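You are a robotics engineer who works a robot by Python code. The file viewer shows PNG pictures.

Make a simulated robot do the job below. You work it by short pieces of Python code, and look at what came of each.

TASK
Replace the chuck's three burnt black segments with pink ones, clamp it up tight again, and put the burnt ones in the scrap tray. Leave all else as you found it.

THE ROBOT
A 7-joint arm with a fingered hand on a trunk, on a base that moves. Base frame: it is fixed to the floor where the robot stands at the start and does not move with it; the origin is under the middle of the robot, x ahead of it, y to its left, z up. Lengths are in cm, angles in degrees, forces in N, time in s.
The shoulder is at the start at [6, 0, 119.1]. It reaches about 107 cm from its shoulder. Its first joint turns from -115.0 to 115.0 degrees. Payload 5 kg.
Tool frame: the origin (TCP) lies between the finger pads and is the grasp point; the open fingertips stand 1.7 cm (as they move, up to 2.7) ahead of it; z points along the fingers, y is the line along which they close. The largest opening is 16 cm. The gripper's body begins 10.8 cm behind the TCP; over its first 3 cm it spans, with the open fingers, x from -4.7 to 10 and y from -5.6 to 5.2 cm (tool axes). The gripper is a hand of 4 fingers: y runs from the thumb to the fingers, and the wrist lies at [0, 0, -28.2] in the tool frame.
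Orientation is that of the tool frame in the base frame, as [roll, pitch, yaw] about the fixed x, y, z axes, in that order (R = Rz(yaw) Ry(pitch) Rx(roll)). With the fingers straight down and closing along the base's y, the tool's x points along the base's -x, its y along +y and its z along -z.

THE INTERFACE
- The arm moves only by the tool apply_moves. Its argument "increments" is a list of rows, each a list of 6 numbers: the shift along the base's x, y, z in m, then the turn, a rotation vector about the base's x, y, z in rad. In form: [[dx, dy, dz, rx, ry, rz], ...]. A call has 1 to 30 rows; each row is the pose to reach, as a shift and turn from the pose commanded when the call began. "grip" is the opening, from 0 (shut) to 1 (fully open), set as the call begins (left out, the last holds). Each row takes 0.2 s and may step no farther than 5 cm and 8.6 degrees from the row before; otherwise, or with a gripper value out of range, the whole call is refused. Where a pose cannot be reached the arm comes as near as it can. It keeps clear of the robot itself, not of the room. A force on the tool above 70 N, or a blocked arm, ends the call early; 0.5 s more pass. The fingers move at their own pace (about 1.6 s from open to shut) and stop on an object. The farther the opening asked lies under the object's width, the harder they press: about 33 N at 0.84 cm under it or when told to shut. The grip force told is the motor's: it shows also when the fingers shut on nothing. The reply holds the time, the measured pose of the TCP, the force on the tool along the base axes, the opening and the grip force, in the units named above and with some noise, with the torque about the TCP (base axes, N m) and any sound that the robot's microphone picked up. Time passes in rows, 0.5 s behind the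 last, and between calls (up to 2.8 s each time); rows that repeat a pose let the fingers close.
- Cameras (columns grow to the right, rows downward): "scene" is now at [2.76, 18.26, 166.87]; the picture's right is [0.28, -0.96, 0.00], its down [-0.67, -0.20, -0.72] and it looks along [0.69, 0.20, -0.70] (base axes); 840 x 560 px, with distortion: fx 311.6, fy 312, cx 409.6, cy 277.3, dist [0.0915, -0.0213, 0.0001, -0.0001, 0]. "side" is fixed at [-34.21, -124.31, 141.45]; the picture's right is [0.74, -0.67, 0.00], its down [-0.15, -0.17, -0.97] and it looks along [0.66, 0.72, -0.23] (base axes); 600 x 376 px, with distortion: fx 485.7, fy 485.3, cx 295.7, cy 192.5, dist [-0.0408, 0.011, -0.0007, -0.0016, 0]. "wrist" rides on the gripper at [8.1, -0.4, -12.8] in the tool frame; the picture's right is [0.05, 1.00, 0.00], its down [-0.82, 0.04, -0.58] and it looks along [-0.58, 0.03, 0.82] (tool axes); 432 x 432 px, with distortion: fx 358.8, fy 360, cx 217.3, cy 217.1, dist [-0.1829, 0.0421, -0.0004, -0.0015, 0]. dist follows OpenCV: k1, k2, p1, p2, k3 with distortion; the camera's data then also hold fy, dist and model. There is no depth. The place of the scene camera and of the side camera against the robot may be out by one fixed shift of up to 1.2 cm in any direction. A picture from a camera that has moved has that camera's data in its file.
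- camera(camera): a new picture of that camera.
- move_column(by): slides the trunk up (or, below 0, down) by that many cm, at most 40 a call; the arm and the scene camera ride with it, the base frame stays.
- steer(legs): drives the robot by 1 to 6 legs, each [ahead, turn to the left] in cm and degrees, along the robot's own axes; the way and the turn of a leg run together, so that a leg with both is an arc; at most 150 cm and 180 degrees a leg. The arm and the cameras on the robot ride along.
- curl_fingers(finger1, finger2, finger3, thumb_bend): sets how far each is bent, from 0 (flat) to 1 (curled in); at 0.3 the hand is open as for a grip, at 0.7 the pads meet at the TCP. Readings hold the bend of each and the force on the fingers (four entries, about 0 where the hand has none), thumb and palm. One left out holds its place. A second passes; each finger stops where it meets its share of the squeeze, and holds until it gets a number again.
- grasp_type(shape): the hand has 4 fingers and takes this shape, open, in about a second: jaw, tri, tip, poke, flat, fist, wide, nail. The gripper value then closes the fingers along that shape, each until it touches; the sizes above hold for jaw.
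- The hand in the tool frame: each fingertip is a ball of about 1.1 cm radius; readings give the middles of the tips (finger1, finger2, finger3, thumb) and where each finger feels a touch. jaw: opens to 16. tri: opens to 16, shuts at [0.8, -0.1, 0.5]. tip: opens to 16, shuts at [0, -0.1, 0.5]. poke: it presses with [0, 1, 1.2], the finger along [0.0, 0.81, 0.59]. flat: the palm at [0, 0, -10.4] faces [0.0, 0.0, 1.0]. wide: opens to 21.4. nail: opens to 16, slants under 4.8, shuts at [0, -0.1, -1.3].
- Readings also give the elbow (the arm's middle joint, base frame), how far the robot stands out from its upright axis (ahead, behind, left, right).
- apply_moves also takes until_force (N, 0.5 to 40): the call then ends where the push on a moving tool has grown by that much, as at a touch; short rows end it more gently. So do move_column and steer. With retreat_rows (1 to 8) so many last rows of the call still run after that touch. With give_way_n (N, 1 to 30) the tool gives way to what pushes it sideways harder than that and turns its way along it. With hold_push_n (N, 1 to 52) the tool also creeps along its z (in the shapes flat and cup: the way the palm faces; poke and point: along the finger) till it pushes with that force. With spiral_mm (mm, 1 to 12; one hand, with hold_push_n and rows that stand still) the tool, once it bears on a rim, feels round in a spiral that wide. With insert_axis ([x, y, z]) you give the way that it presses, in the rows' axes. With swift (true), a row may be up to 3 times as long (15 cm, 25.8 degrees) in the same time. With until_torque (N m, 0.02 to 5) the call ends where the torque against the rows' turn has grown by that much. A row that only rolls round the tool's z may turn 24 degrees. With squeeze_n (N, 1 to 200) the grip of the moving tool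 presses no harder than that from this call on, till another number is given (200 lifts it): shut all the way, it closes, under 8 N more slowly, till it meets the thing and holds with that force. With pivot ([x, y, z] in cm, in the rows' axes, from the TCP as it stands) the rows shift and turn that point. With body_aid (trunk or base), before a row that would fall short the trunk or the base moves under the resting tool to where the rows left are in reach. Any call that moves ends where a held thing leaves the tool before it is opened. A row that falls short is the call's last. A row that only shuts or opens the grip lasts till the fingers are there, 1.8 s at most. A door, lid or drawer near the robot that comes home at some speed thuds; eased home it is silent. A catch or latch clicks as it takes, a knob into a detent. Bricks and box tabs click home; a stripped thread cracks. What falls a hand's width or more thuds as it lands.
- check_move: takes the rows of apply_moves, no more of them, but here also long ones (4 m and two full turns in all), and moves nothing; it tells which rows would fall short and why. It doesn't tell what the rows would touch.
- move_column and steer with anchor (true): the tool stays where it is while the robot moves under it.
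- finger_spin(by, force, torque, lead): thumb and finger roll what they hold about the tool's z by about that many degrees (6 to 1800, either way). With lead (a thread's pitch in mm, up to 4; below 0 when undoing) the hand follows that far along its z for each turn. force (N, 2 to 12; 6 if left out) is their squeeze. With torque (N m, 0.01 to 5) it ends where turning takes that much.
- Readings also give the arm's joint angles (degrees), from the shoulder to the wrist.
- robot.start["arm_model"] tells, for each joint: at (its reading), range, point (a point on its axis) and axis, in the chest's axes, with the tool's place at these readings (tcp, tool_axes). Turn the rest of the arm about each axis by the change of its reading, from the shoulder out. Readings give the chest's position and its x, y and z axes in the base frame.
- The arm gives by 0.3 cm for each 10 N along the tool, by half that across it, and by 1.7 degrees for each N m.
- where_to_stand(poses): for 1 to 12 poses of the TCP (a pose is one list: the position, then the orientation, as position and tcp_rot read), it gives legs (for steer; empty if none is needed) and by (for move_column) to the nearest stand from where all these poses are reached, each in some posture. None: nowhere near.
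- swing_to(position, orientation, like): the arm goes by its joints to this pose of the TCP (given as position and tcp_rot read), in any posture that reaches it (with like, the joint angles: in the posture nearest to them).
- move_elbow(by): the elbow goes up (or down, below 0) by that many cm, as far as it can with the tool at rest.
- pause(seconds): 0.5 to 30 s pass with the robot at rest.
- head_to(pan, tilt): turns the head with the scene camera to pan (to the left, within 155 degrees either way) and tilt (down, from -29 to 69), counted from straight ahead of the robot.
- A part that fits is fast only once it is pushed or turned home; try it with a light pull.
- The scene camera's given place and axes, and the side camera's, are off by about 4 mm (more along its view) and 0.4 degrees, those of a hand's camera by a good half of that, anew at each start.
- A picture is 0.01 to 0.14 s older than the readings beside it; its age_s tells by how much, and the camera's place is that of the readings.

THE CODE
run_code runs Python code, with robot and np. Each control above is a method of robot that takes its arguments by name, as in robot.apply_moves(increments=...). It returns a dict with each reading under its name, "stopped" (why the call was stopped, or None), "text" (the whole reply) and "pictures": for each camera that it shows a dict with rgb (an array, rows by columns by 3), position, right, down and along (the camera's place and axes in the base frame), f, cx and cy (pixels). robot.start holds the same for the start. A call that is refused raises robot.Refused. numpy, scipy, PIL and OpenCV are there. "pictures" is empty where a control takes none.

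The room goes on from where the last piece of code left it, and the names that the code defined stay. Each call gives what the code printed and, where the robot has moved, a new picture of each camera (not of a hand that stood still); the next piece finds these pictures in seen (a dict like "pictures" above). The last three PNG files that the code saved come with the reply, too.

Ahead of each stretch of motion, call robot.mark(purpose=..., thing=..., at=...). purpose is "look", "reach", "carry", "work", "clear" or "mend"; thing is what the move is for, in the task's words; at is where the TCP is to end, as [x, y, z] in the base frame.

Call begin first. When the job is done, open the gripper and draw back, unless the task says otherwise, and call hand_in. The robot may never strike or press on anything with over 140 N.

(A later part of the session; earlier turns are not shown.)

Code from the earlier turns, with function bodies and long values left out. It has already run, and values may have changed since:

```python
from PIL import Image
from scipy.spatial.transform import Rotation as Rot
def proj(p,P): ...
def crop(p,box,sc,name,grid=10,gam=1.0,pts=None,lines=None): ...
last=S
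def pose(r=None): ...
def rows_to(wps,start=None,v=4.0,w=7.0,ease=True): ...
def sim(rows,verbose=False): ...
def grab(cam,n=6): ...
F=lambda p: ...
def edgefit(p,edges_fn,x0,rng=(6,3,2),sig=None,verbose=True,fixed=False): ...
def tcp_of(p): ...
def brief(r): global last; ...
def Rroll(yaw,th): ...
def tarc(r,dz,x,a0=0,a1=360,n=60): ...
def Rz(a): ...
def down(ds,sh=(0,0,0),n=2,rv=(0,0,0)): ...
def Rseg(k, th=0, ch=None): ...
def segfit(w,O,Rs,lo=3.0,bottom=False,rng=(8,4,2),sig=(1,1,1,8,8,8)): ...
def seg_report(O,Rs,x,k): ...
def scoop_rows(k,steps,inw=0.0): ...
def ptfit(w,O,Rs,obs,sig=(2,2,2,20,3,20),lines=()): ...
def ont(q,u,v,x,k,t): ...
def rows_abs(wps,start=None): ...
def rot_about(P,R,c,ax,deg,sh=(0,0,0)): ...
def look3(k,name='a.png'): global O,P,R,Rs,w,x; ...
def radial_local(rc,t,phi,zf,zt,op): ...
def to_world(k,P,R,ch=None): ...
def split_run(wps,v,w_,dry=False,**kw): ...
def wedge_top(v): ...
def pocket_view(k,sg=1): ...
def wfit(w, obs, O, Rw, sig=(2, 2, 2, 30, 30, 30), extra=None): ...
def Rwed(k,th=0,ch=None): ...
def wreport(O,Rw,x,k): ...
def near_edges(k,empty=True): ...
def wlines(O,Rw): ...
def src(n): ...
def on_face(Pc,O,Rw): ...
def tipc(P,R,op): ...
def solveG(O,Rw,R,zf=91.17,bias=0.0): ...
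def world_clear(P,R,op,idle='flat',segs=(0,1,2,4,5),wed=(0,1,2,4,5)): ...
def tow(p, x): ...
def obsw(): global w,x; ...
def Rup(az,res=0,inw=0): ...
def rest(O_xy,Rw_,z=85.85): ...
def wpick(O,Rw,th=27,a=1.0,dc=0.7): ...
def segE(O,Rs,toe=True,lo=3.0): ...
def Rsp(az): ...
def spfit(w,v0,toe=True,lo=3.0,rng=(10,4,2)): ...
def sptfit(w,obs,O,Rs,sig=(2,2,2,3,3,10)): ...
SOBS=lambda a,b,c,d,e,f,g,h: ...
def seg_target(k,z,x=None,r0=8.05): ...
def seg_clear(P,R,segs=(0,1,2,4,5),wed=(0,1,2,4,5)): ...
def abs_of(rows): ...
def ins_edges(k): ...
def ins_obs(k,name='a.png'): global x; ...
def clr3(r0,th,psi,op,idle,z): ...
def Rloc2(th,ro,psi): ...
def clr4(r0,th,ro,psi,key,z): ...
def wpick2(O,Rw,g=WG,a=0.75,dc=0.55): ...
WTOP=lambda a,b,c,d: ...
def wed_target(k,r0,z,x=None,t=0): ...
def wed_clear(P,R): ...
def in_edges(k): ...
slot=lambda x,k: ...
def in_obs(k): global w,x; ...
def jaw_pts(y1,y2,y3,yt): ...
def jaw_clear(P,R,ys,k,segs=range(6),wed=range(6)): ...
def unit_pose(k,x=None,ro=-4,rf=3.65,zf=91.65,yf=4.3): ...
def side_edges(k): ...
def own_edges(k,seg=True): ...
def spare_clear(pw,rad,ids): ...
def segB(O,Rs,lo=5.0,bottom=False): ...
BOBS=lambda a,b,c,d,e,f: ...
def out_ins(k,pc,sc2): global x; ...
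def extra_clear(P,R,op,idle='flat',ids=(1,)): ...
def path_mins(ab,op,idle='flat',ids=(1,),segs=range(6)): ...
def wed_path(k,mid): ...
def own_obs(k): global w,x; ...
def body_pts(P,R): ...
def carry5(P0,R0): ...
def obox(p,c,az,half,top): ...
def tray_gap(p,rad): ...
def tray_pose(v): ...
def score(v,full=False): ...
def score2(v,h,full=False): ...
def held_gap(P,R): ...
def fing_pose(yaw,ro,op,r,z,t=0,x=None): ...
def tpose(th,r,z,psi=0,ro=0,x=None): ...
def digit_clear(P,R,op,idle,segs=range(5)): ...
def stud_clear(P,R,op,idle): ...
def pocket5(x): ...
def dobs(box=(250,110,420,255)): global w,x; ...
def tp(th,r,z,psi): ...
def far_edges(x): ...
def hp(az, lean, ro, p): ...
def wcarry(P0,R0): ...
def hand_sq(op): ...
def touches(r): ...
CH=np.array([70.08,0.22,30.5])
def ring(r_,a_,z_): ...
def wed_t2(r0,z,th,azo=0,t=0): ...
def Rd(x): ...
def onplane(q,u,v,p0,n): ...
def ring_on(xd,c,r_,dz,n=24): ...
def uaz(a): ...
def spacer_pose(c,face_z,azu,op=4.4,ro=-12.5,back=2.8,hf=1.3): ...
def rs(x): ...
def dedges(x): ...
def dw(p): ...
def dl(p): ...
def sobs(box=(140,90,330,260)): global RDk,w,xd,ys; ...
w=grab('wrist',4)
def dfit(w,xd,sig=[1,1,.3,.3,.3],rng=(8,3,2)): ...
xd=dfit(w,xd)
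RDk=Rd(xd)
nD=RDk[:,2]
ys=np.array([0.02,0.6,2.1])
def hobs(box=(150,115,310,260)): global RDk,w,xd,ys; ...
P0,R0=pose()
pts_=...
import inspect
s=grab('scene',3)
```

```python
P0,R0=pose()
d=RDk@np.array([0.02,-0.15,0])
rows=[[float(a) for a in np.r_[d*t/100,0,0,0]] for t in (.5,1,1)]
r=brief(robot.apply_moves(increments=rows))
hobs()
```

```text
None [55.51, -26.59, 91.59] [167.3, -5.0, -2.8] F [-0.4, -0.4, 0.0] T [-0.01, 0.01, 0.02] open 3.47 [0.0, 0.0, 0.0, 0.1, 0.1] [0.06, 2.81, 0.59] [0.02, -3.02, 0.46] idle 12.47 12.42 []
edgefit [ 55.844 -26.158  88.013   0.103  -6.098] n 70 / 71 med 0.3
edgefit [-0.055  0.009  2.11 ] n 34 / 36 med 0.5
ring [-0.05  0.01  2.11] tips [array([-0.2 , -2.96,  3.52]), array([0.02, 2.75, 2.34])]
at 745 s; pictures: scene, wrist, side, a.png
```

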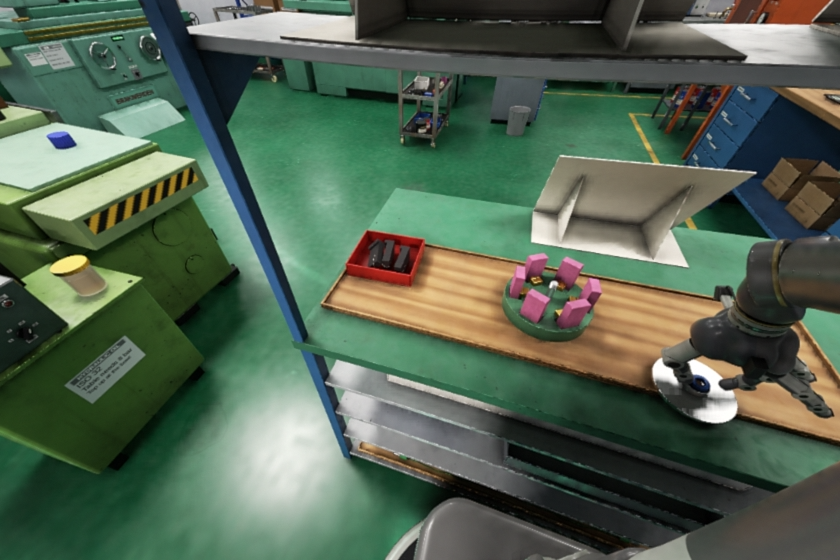

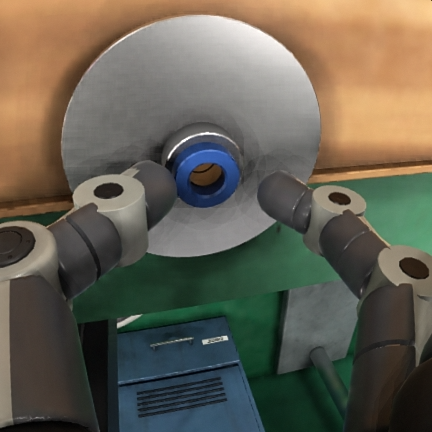

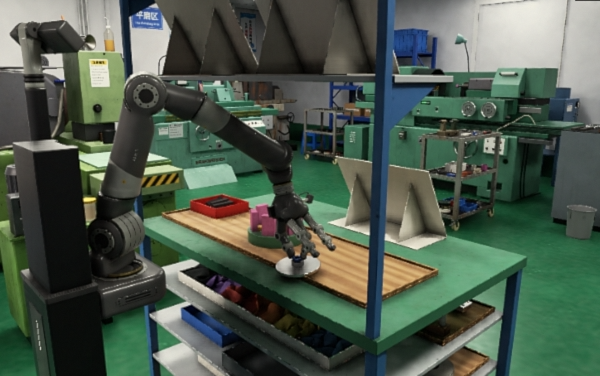

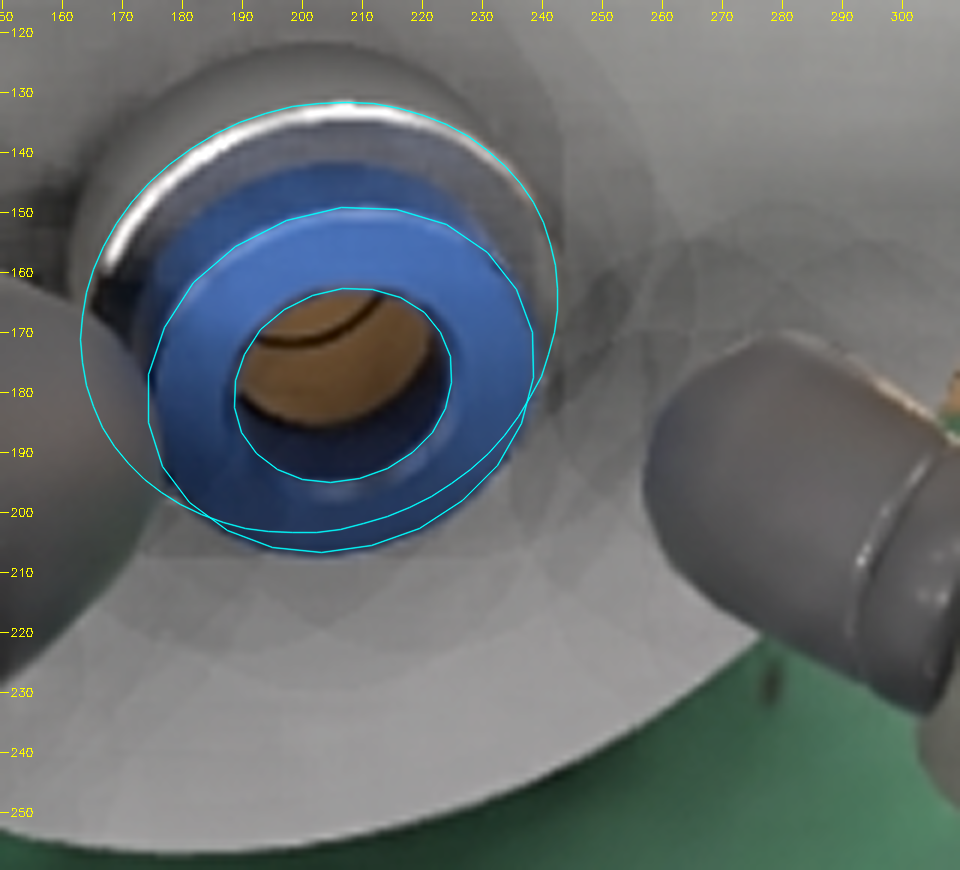

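```python
YW=30.5
fd=uaz(YW-90); print(fd)
dt=np.array([-0.048,-2.244,1.38])
Rrel=Rroll(YW,10)
# placement
Pp=np.array([CH[0],CH[1],91.87])-Rrel@dt; print('place',Pp)
for yw in (30.5,-29.5,90.5,150.5):
    Rr=Rroll(yw,10); P_=np.array([CH[0],CH[1],91.87])-Rr@dt
    print(yw,[world_clear(P_+[0,0,h],Rr,8.4,'flat',segs=range(6),wed=range(6)) for h in (0,)])
# pick
RGd=RDk@Rrel; PGd=dw(2.42*np.r_[fd[:2],0]+[0,0,0.95]); print(PGd,Rot.from_matrix(RGd).as_euler('xyz',degrees=True))
print(world_clear(PGd,RGd,9.4,'flat',segs=range(6),wed=range(6)))
P0,R0=pose()
nz=RDk[:,2]
wps=[(P0+RDk@[0,0.15,1.3],R0),(PGd+nz*2.0,RGd)]
rows=rows_to(wps,v=1.2,w=6); sim(rows)
for a in abs_of(rows): print(dl(a[0]+a[1]@[0,-5.95,.43]).round(2),dl(a[0]+a[1]@[0,-3.02,.43]).round(2),dl(a[0]+a[1]@[0,5.74,.59]).round(2))
```

```text
[ 0.508 -0.862  0.   ]
place [71.365 -1.866 92.839]
30.5 [{'seg': np.float64(0.48), 'wed': np.float64(1.46), 'stud': np.float64(1.0), 'body': np.float64(0.38), 'board': np.float64(4.38), 'disc': np.float64(14.82)}]
-29.5 [{'seg': np.float64(0.48), 'wed': np.float64(1.46), 'stud': np.float64(1.0), 'body': np.float64(0.38), 'board': np.float64(4.38), 'disc': np.float64(7.83)}]
90.5 [{'seg': np.float64(0.48), 'wed': np.float64(1.46), 'stud': np.float64(1.0), 'body': np.float64(0.38), 'board': np.float64(4.38), 'disc': np.float64(21.27)}]
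150.5 [{'seg': np.float64(0.48), 'wed': np.float64(1.46), 'stud': np.float64(1.0), 'body': np.float64(0.38), 'board': np.float64(4.38), 'disc': np.float64(19.51)}]
[ 56.964 -28.245  89.085] [-173.015   -5.304   30.64 ]
{'seg': np.float64(17.7), 'wed': np.float64(20.25), 'stud': np.float64(25.97), 'body': np.float64(16.9), 'board': np.float64(0.84), 'disc': np.float64(-1.11)}
n 10 end q [ 68.  26.  39.  99. -30.  77.  10.] max err 0.0 min shelf gap 8.8
[0.29 5.31 2.22] [0.17 2.46 2.89] [-0.22 -6.1   4.71]
[0.29 5.41 3.07] [0.17 2.56 3.73] [-0.22 -6.    5.56]
[-0.01  5.26  3.17] [0.09 2.38 3.68] [ 0.39 -6.27  5.05]
[-0.32  5.04  3.23] [0.02 2.15 3.58] [ 1.02 -6.51  4.44]
[-0.64  4.76  3.3 ] [-0.06  1.89  3.47] [ 1.65 -6.69  3.83]
[-0.94  4.43  3.37] [-0.14  1.61  3.37] [ 2.26 -6.82  3.22]
[-1.23  4.03  3.44] [-0.2   1.29  3.27] [ 2.86 -6.89  2.62]
[-1.51  3.58  3.5 ] [-0.26  0.95  3.17] [ 3.44 -6.91  2.02]
[-1.7   3.21  3.54] [-0.3   0.68  3.09] [ 3.86 -6.89  1.58]
[-1.78  3.03  3.56] [-0.32  0.54  3.05] [ 4.05 -6.87  1.37]
at 745 s; pictures: none, as the robot has not moved
```

```python
robot.mark(purpose='reach',thing='clamp disc',at=[float(a) for a in PGd])
r=brief(robot.apply_moves(increments=rows,grip=0.585,squeeze_n=200))
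def dfit2(w,xd,yaw,sig=[1,1,.3,.3,.3],rng=(8,3,2)):
    o=yaw+3
    return edgefit(w,lambda x:[tarc(6.6,0,x,-65+o,65+o,40),tarc(6.6,0,x,150+o,215+o,20),tarc(1.9,1.3,x,-70+o,50+o,14)],xd,rng=rng,sig=sig)
def dobs(yaw=YW,rng=(8,3,2),sig=[1,1,.3,.3,.3]):
    global w,ys,xd,RDk
    w=grab('wrist',5); q=F(w); P,R=tcp_of(w)
    xd=dfit2(w,xd,yaw,rng=rng,sig=sig); RDk=Rd(xd)
    ys=edgefit(w,lambda y:[ring_on(xd,y,1.49,y[2]),ring_on(xd,y,0.84,y[2],14)],ys,rng=(5,2,2),sig=[1,1,.01])
    Rl=Rz(yaw)
    loc_=lambda p:(Rot.from_euler('z',-yaw,degrees=True).as_matrix()@dl(p)).round(2)
    print('ring',ys.round(2),'tips(yaw frame)',[loc_(P+R@np.array(last['fingertips'][i])) for i in(1,3)],'disc in tool',(R.T@(xd[:3]-P)).round(2),'normal in tool',(R.T@RDk[:,2]).round(3))
    crop(w,(0,0,432,432),2,'a.png',grid=50,gam=.8,lines=[proj(q,l) for l in [tarc(6.6,0,xd),tarc(1.9,1.3,xd),ring_on(xd,ys,1.49,ys[2]),ring_on(xd,ys,.84,ys[2])]])
dobs()
```

```text
None [56.78, -28.26, 90.91] [-173.0, -5.1, 30.4] F [0.2, 0.5, -0.2] T [0.03, 0.07, -0.02] open 9.29 [0.0, 0.1, 0.0, 0.1, 0.1] [-0.01, 5.79, 0.57] [0.0, -5.91, 0.38] idle 12.47 12.42 []
edgefit [ 55.988 -26.392  88.127  -0.053  -6.244] n 70 / 71 med 0.22
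edgefit [-0.088  0.079  2.112] n 33 / 36 med 0.52
ring [-0.09  0.08  2.11] tips(yaw frame) [array([-0.07, -7.57,  1.24]), array([-0.02,  3.92,  3.49])] disc in tool [ 0.04 -1.44  3.12] normal in tool [-0.003 -0.177 -0.984]
at 748 s; pictures: scene, wrist, side, a.png
```

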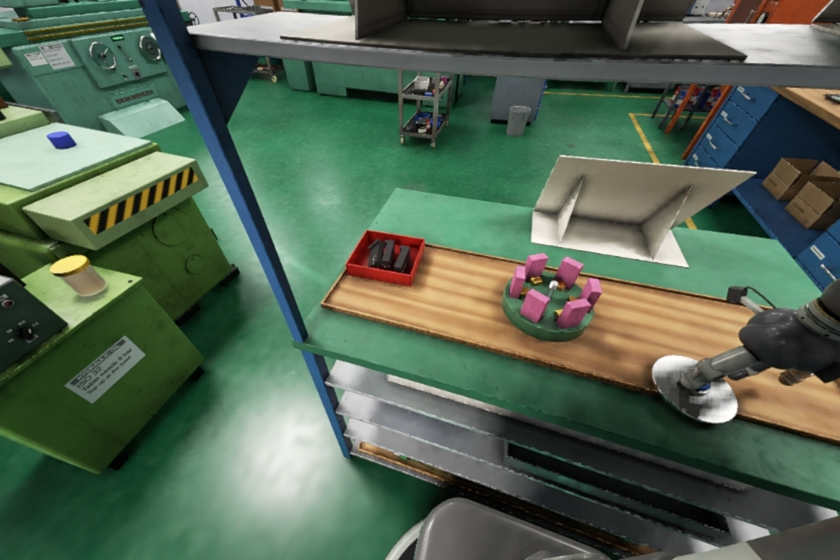

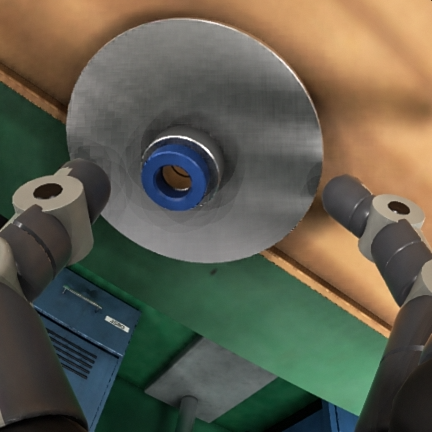

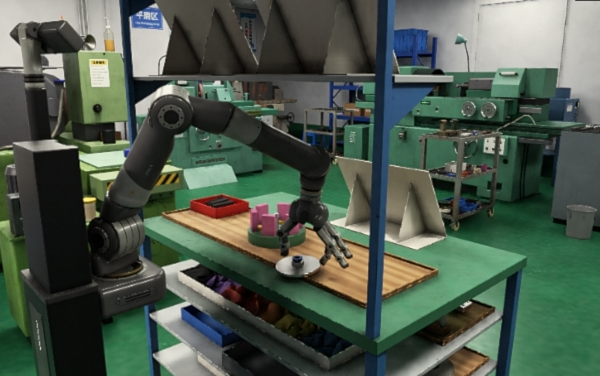

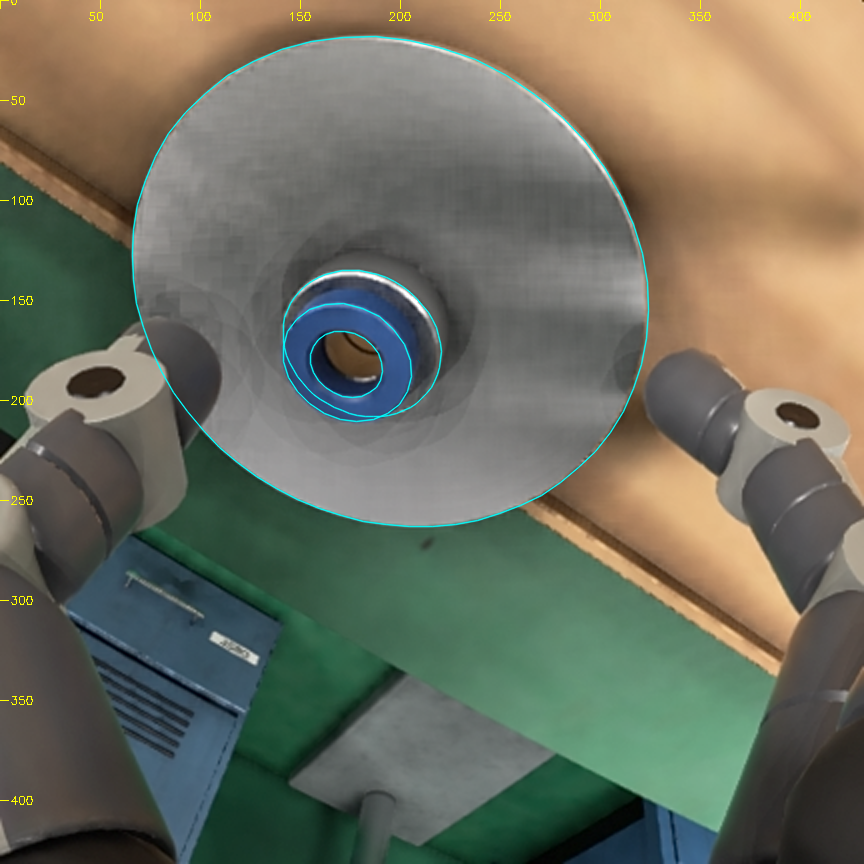

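```python
nz=RDk[:,2]; fdw=RDk@fd; exw=RDk@uaz(YW)
sh=0.40*fdw+0.04*exw
rows=[[float(a) for a in np.r_[(sh*min(1,(i+1)/2)-nz*d)/100,0,0,0]] for i,d in enumerate([0.15,0.5,1.0,1.4,1.65,1.8,1.92,2.02])]
r=brief(robot.apply_moves(increments=rows,until_force=2.5))
dobs()
```

```text
None [57.19, -28.62, 89.12] [-173.0, -5.1, 30.4] F [0.1, 0.2, 0.1] T [-0.01, 0.01, 0.0] open 9.29 [0.0, 0.0, 0.0, 0.1, 0.0] [-0.01, 5.79, 0.57] [0.0, -5.91, 0.38] idle 12.47 12.42 []
edgefit [ 55.957 -26.417  88.104  -0.133  -6.429] n 70 / 71 med 0.26
edgefit [-0.084  0.113  2.114] n 32 / 36 med 0.37
ring [-0.08  0.11  2.11] tips(yaw frame) [array([-0.05, -7.96, -0.8 ]), array([0.03, 3.52, 1.49])] disc in tool [-0.   -2.18  1.21] normal in tool [-0.005 -0.18  -0.984]
at 750 s; pictures: scene, wrist, side, a.png
```

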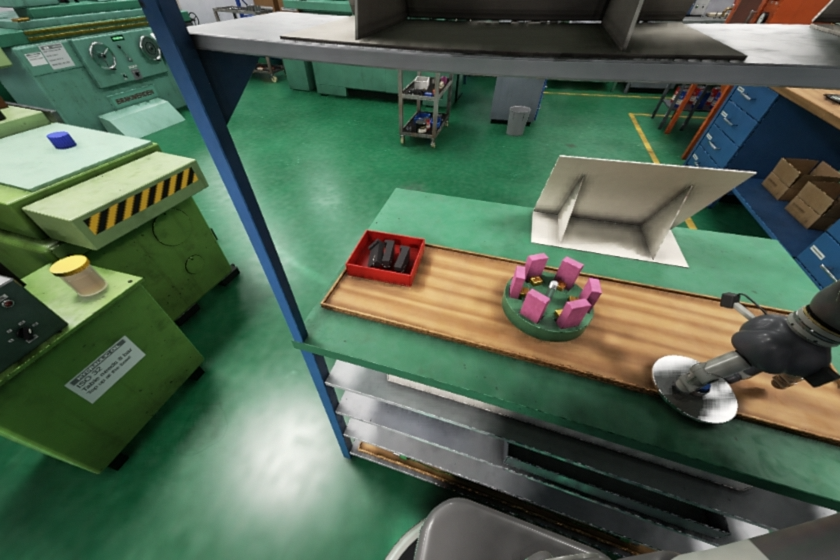

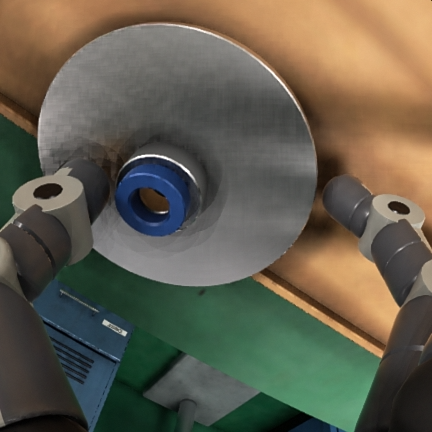

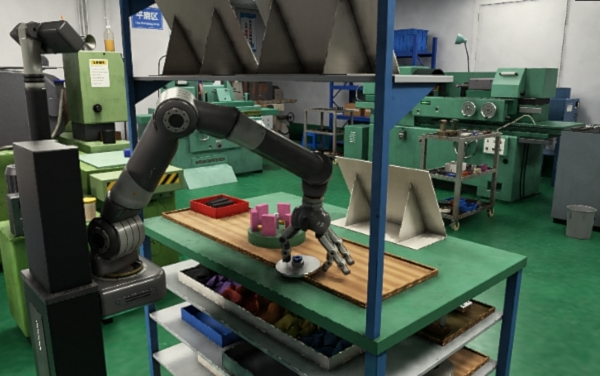

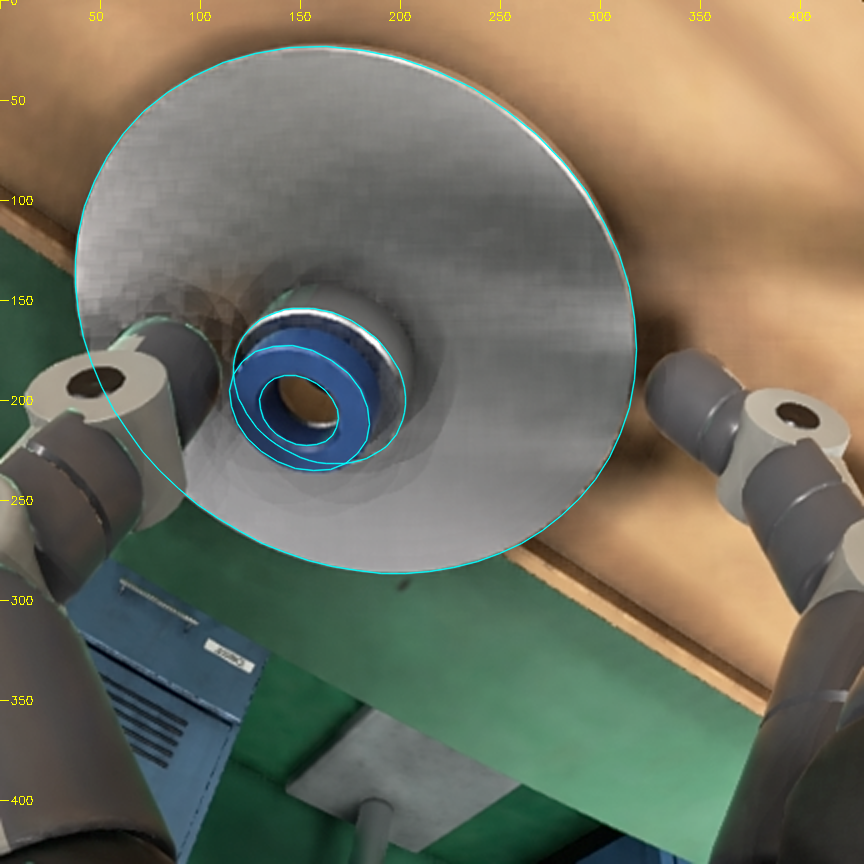

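```python
w=grab('wrist',8); q=F(w)
crop(w,(95,130,220,250),8,'a.png',grid=10,gam=.7)
crop(w,(95,130,220,250),8,'b.png',grid=10,gam=.7,lines=[proj(q,l) for l in [tarc(1.9,1.3,xd),tarc(1.9,0,xd),ring_on(xd,ys,1.49,ys[2]),ring_on(xd,ys,.84,ys[2]),ring_on(xd,ys,1.49,1.3),tarc(.88,-.77,xd)]])
```

```text
at 750 s; pictures: a.png, b.png
```

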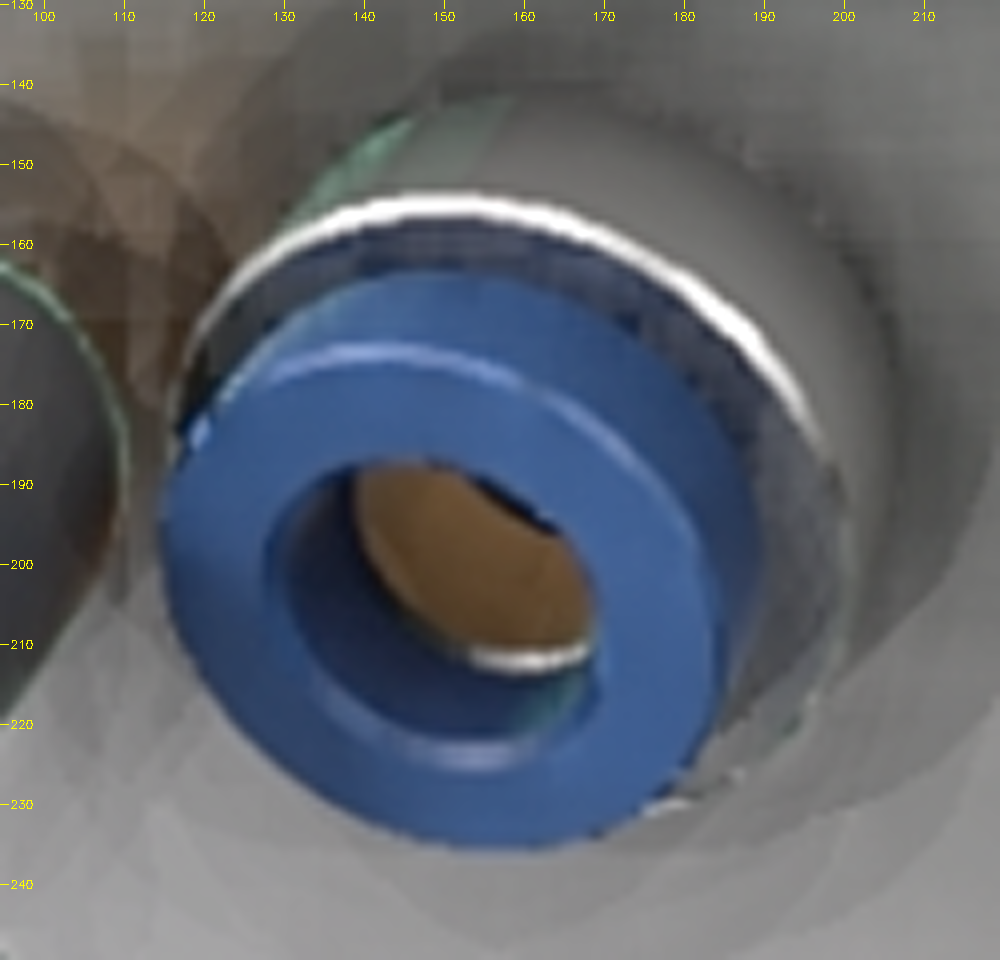

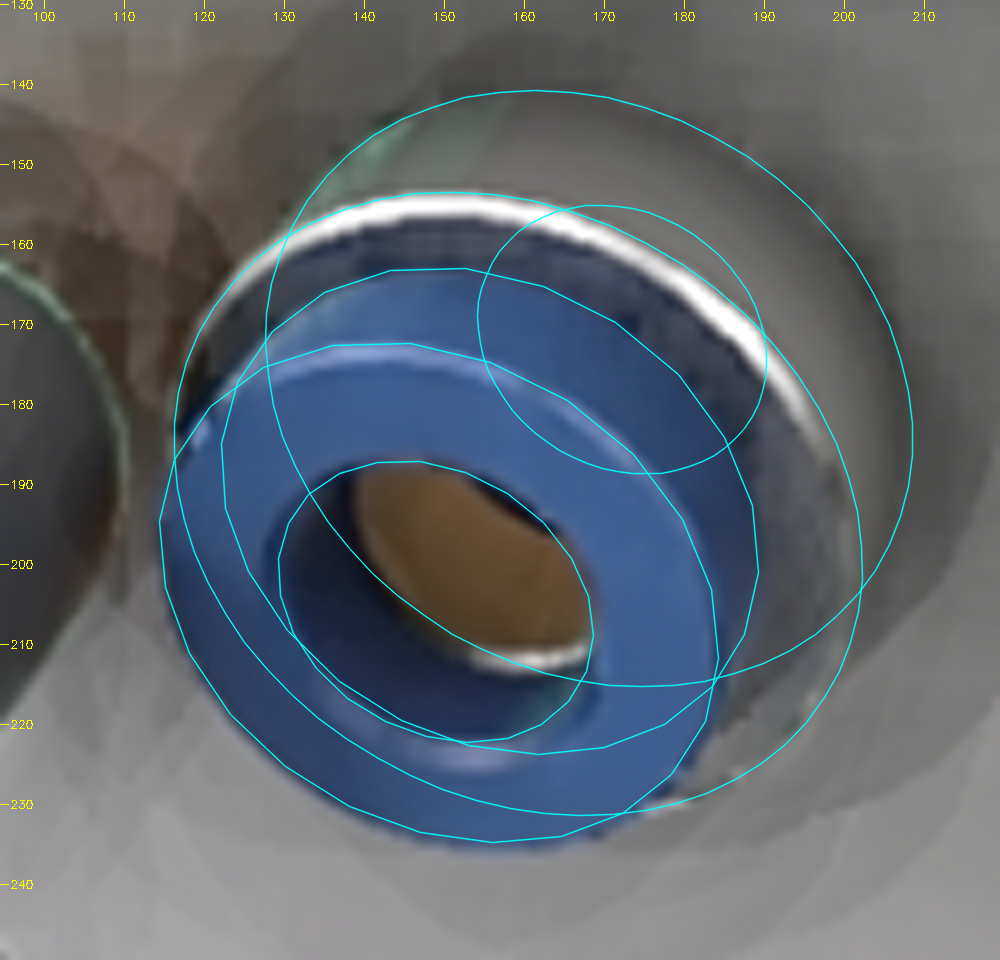

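```python
robot.mark(purpose='carry',thing='clamp disc',at=[float(a) for a in Pp])
r=brief(robot.apply_moves(increments=[[0]*6]*6,grip=0.40,squeeze_n=200))
print(r['finger_force'])
if r['opening']>7.5:
    rows=[[0,0,d/100,0,0,0] for d in (0.15,0.35,0.6,0.9,1.1,1.1,1.1)]
    r=brief(robot.apply_moves(increments=rows))
    xd[2]+=0.8
dobs(rng=(12,4,2),sig=[1,1,1,1,1])
```

```text
None [57.19, -28.61, 89.1] [-173.1, -5.1, 30.4] F [-0.1, 0.37, -0.06] T [-0.04, -0.06, 0.01] open 7.84 [0.0, 31.5, 0.0, 0.1, 32.8] [-0.01, 5.06, 0.62] [-0.02, -5.27, 0.39] idle 9.79 10.01 ['touch: [-, [-0.16, 4.35, 0.71], -, [0.11, -4.28, 0.41]]']
32.9
stopped in row 6: the held thing left the tool; the commanded pose is now the measured one [57.23, -28.6, 90.37] [-173.2, -5.2, 30.4] F [-0.7, 0.5, 2.6] T [-0.14, -0.09, 0.01] open 8.36 [0.1, 5.1, 0.0, 0.0, 0.1] [-0.01, 5.68, 0.67] [0.02, -4.79, 0.47] idle 12.26 12.28 ['touch: [-, [-0.08, 5.67, 1.3], -, -]']
edgefit [ 56.219 -26.726  88.686  -1.106  -7.359] n 35 / 71 med 0.18
edgefit [-0.16  -0.091  2.114] n 7 / 36 med 0.64
ring [-0.16 -0.09  2.11] tips(yaw frame) [array([-0.06, -7.46, -0.31]), array([0.04, 2.77, 1.93])] disc in tool [ 0.01 -1.7   1.82] normal in tool [-0.01  -0.195 -0.981]
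at 755 s; pictures: scene, wrist, side, a.png
```

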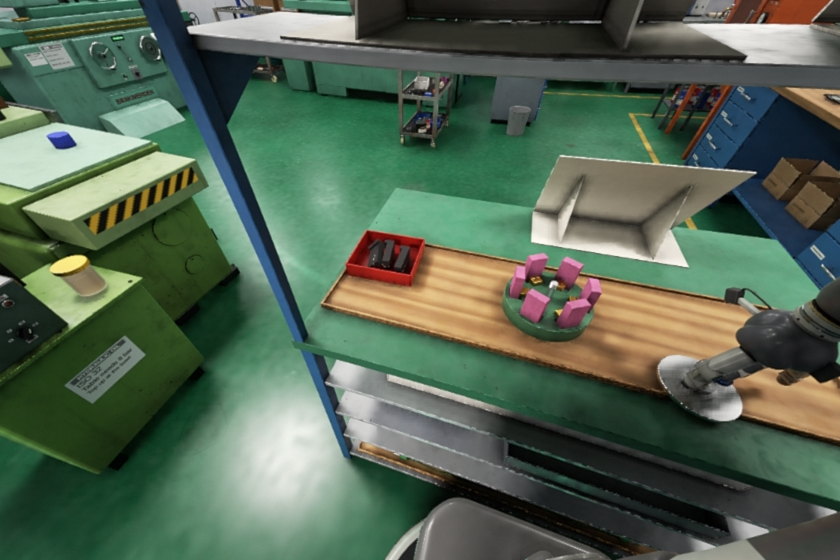

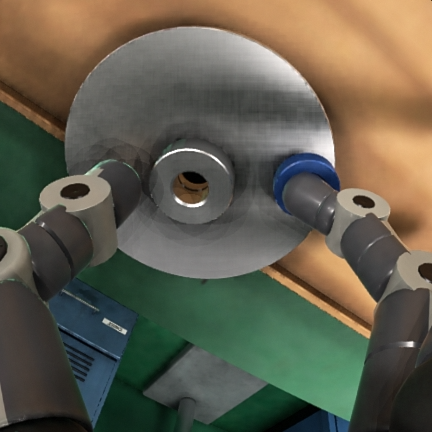

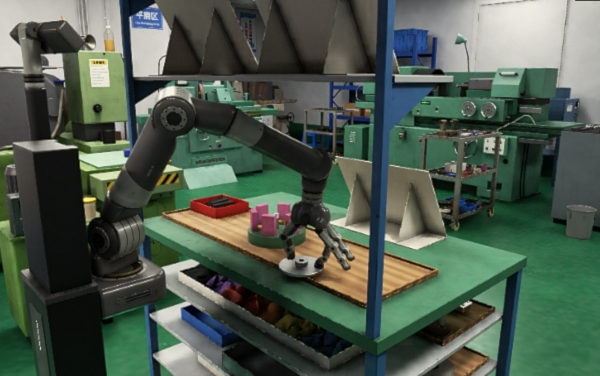

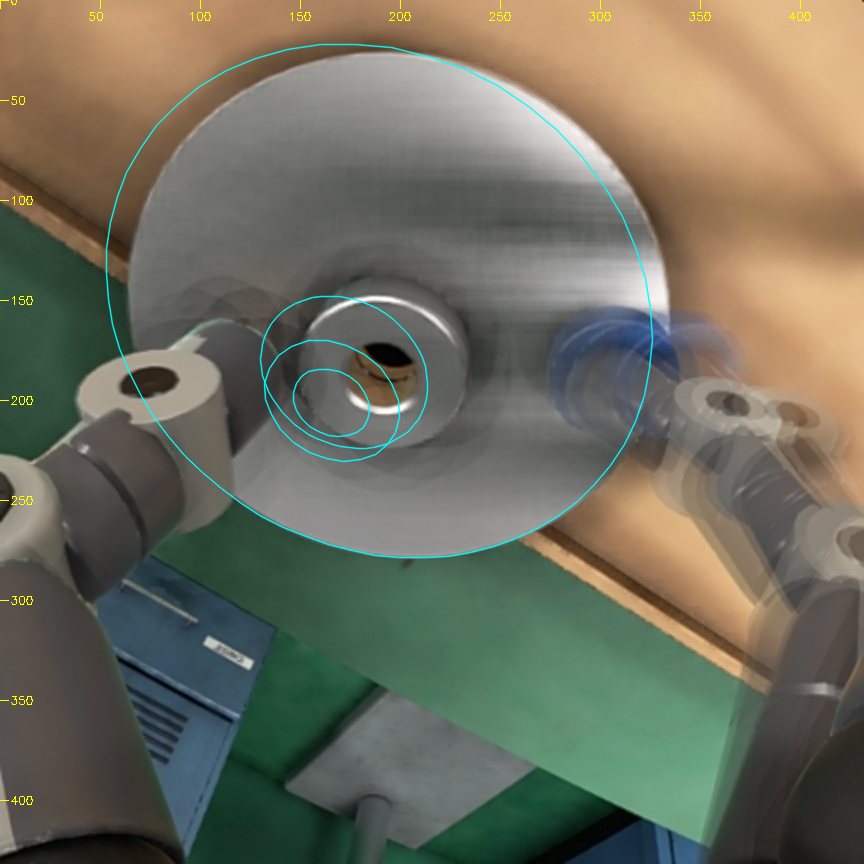

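```python
r=robot.camera(camera='wrist'); print(r['text'])
w=grab('wrist',6); q=F(w)
P,R=tcp_of(w)
x0=xd.copy(); x0[:3]=onplane(q,193,186,np.array([56,-26.4,88.05+1.3]),RDk[:,2])-RDk[:,2]*1.3; x0[3:]=[0,-6.2]; print(x0)
xd=dfit2(w,x0,YW,rng=(12,5,2),sig=[1,1,1,1,1]); RDk=Rd(xd)
crop(w,(0,0,432,432),2,'a.png',grid=50,gam=.8,lines=[proj(q,l) for l in [tarc(6.6,0,xd),tarc(1.9,1.3,xd)]])
crop(grab('side',8),(265,235,345,295),12,'b.png')
crop(grab('scene',5),(640,330,780,440),7,'c.png')
```

```text
taken
[ 56.62  -27.52   88.141   0.     -6.2  ]
edgefit [ 56.423 -27.364  88.245   2.6    -2.574] n 70 / 71 med 0.17
at 755 s; pictures: a.png, b.png, c.png
```

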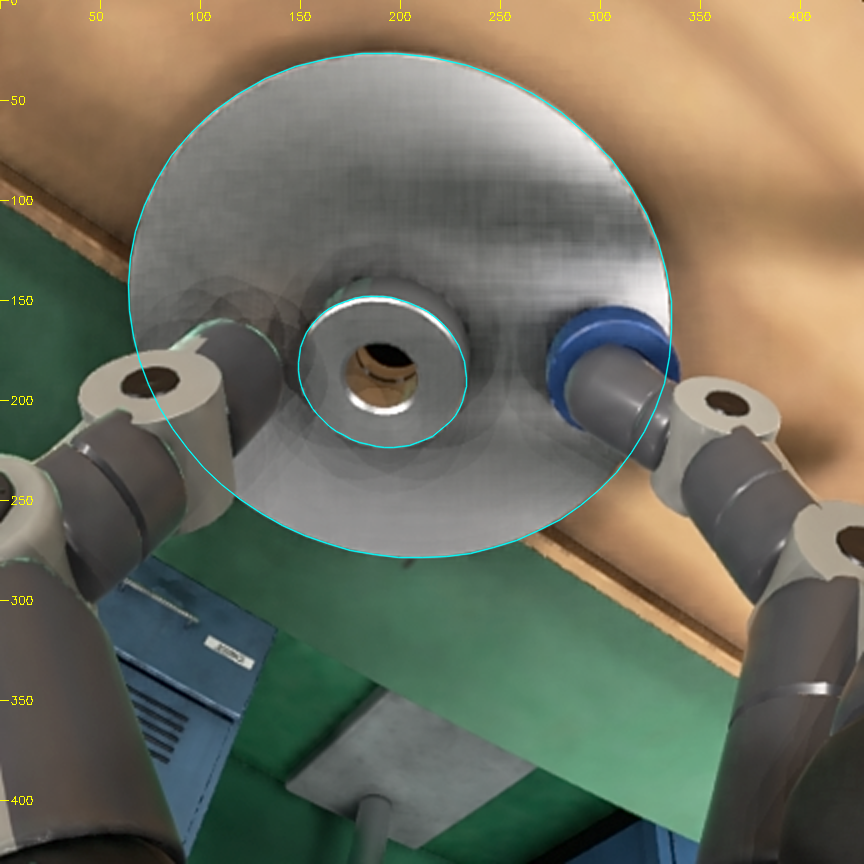

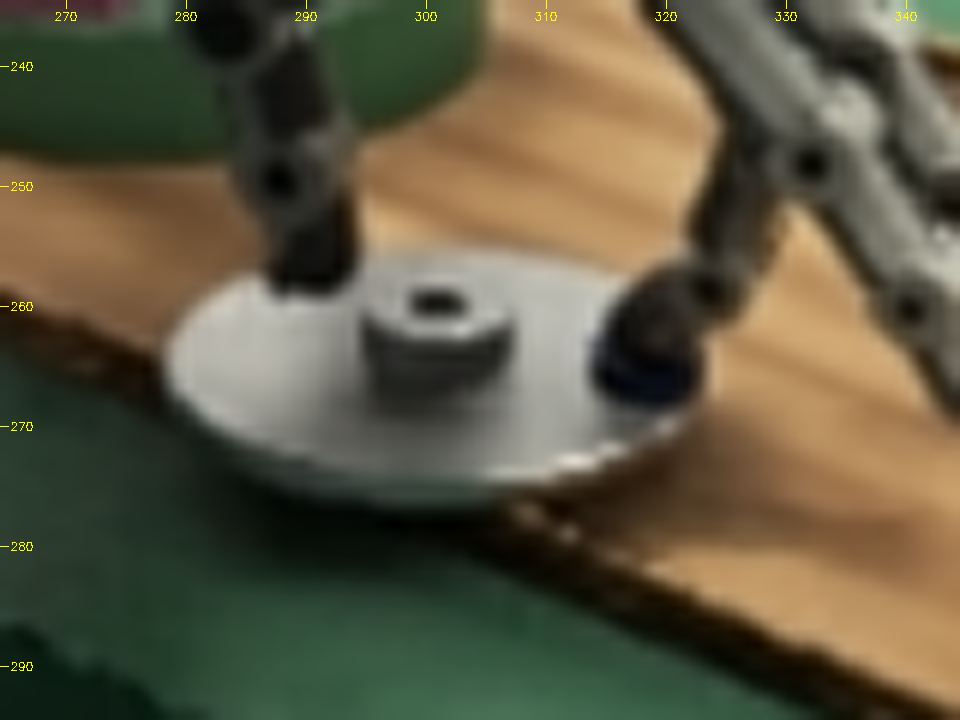

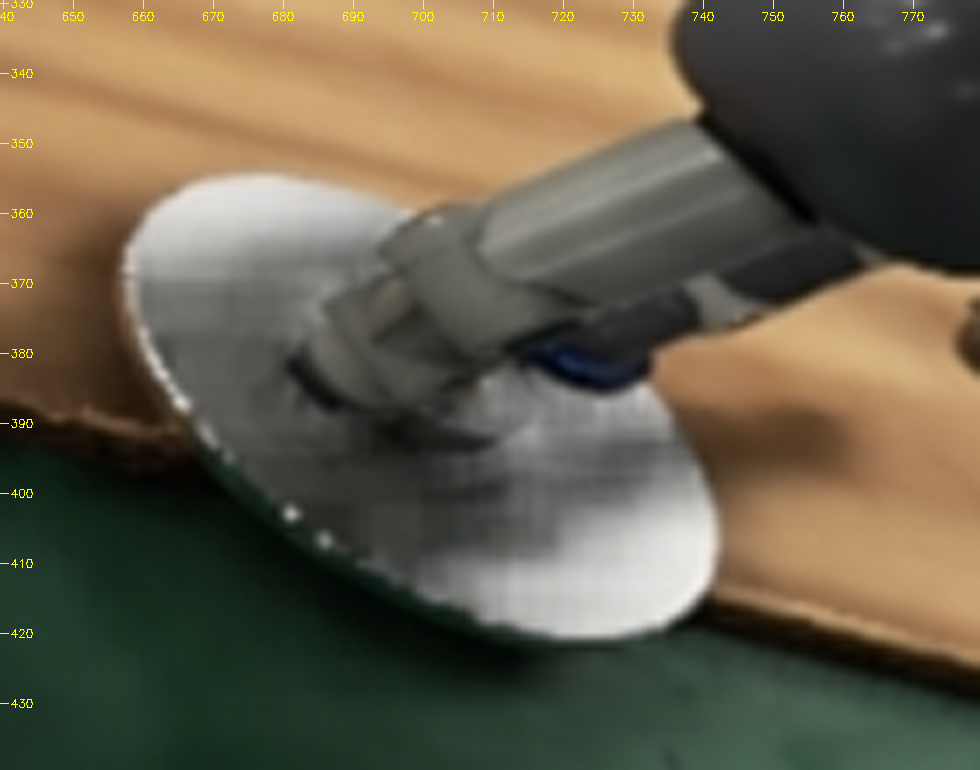

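```python
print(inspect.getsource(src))
import io,contextlib
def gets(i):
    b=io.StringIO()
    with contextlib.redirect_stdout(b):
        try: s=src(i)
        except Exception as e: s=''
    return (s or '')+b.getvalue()
n=1
while n<260 and (gets(n).strip() or gets(n+1).strip()): n+=1
print(n)
for i in range(37,83):
    s=gets(i)
    L=[l for l in s.split('\n') if any(k in l for k in ('robot.apply','robot.grasp','robot.mark','robot.curl','robot.finger','split_run'))]
    if L: print('--',i); print('\n'.join(l[:200] for l in L))
```

```text
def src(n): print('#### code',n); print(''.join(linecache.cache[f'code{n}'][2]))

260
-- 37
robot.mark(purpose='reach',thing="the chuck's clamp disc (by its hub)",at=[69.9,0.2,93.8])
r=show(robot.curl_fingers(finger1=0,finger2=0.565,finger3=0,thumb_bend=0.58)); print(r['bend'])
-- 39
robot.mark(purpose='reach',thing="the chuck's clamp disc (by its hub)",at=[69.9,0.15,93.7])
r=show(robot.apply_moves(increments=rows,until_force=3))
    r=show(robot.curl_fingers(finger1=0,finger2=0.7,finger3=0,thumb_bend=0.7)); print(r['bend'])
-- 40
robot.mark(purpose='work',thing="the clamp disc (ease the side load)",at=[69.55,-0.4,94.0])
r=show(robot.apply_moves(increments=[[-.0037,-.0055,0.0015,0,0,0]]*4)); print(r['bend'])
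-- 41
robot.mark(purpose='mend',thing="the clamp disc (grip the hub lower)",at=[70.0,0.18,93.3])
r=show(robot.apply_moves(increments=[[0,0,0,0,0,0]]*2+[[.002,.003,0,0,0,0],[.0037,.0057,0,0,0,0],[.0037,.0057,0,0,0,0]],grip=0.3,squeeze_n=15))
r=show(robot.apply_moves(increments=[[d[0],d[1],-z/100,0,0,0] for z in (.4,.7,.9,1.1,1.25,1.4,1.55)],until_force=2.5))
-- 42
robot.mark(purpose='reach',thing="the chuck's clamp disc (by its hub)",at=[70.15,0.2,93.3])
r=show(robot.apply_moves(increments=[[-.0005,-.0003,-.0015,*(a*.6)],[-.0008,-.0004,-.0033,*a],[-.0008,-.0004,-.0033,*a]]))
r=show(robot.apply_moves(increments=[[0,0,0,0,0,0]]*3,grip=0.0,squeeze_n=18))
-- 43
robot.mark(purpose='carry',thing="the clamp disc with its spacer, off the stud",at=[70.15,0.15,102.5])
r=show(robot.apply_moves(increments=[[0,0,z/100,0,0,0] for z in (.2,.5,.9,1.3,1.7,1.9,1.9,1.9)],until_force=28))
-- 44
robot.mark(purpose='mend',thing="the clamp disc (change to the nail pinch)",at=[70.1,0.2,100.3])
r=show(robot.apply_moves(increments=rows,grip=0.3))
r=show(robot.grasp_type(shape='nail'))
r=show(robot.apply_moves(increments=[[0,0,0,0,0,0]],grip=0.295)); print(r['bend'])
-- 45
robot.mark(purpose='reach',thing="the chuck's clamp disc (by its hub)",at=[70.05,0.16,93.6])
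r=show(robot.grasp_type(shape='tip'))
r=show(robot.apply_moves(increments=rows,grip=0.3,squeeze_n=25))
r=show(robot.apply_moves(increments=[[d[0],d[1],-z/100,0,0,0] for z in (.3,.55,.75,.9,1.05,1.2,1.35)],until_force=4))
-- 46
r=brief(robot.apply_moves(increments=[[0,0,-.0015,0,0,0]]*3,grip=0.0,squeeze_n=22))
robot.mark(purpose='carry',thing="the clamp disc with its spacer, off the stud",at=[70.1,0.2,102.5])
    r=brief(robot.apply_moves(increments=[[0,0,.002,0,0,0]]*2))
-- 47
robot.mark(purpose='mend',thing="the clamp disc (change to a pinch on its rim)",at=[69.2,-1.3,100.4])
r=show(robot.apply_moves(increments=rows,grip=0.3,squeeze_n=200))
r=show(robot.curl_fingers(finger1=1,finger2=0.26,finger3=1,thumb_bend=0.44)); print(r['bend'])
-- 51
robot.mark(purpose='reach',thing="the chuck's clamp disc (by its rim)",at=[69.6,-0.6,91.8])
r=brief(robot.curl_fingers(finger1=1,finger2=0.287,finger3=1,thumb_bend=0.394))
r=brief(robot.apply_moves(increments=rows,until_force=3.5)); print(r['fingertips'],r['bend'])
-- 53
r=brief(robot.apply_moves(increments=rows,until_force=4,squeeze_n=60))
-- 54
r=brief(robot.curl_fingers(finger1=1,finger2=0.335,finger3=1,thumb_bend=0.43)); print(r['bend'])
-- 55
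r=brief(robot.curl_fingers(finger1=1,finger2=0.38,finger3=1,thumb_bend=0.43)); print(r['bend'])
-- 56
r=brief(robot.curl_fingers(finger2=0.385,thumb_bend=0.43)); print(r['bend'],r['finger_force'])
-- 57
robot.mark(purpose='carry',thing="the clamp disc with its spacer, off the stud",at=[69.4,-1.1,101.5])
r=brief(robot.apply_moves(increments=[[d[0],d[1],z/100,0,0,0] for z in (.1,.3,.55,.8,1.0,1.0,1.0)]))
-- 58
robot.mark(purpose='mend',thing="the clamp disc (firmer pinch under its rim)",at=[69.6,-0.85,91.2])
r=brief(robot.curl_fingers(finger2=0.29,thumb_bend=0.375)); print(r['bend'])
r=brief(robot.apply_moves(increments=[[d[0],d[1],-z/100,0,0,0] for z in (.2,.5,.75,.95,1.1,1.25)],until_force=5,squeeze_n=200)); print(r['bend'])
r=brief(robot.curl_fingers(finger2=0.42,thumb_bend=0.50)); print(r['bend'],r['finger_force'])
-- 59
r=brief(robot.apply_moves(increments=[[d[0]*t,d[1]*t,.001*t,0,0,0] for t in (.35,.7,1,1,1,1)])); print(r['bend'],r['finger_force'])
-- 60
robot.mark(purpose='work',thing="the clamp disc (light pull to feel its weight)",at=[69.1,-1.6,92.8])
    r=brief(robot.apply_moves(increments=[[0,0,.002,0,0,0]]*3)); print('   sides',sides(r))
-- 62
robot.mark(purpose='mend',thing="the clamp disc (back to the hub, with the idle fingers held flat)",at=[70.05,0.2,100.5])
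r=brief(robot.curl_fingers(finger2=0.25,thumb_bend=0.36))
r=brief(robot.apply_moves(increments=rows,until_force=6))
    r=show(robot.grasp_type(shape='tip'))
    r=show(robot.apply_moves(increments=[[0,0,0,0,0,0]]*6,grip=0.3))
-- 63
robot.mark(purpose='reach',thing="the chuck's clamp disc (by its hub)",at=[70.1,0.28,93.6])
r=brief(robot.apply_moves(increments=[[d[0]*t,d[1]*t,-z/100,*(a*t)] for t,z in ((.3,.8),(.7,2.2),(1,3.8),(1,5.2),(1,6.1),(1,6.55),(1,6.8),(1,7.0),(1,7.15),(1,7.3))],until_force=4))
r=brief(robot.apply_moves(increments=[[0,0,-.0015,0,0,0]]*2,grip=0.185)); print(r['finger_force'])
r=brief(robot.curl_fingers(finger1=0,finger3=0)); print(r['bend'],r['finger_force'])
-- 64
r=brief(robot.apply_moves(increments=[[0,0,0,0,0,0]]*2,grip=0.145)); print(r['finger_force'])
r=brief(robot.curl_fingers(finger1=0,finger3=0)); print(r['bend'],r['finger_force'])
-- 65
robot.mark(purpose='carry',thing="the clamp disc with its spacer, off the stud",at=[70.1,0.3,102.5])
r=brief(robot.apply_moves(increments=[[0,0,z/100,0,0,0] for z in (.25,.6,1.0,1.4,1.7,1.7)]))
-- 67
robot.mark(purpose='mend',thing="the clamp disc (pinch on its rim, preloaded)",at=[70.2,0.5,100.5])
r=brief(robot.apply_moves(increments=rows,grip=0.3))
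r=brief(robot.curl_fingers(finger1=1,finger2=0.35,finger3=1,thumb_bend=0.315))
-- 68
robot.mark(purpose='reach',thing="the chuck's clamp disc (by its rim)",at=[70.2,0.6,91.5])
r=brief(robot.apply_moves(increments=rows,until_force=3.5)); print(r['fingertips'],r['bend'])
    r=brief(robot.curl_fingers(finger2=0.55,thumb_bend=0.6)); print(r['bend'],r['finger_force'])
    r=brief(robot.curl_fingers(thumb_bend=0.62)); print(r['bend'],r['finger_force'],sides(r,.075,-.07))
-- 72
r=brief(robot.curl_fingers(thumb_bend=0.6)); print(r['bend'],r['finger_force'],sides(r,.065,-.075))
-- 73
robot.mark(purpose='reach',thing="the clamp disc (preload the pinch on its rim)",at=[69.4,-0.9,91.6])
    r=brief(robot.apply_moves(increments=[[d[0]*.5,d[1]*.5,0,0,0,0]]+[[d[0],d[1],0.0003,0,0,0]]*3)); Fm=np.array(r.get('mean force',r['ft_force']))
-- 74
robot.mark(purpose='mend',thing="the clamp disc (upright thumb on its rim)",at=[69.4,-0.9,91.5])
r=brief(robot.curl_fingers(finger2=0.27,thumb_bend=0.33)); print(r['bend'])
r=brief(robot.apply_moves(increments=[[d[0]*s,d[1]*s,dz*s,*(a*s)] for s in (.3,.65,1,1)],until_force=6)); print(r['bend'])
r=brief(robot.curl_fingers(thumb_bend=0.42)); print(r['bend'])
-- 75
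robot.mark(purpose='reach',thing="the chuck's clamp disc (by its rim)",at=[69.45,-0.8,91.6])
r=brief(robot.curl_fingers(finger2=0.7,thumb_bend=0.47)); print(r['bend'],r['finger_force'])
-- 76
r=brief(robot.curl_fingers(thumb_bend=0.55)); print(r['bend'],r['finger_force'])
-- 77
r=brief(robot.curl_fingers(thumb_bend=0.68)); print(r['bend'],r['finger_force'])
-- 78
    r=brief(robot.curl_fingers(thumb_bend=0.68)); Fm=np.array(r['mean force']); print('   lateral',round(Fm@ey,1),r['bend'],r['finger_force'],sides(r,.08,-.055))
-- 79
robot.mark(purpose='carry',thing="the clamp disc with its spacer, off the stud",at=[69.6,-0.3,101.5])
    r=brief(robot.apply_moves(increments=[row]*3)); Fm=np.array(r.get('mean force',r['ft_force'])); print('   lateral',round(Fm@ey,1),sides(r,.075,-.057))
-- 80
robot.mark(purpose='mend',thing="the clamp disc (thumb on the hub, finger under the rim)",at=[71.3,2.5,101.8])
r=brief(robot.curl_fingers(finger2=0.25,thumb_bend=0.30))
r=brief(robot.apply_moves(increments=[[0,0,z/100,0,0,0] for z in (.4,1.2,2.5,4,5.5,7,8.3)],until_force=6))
at 755 s; pictures: none, as the robot has not moved
```

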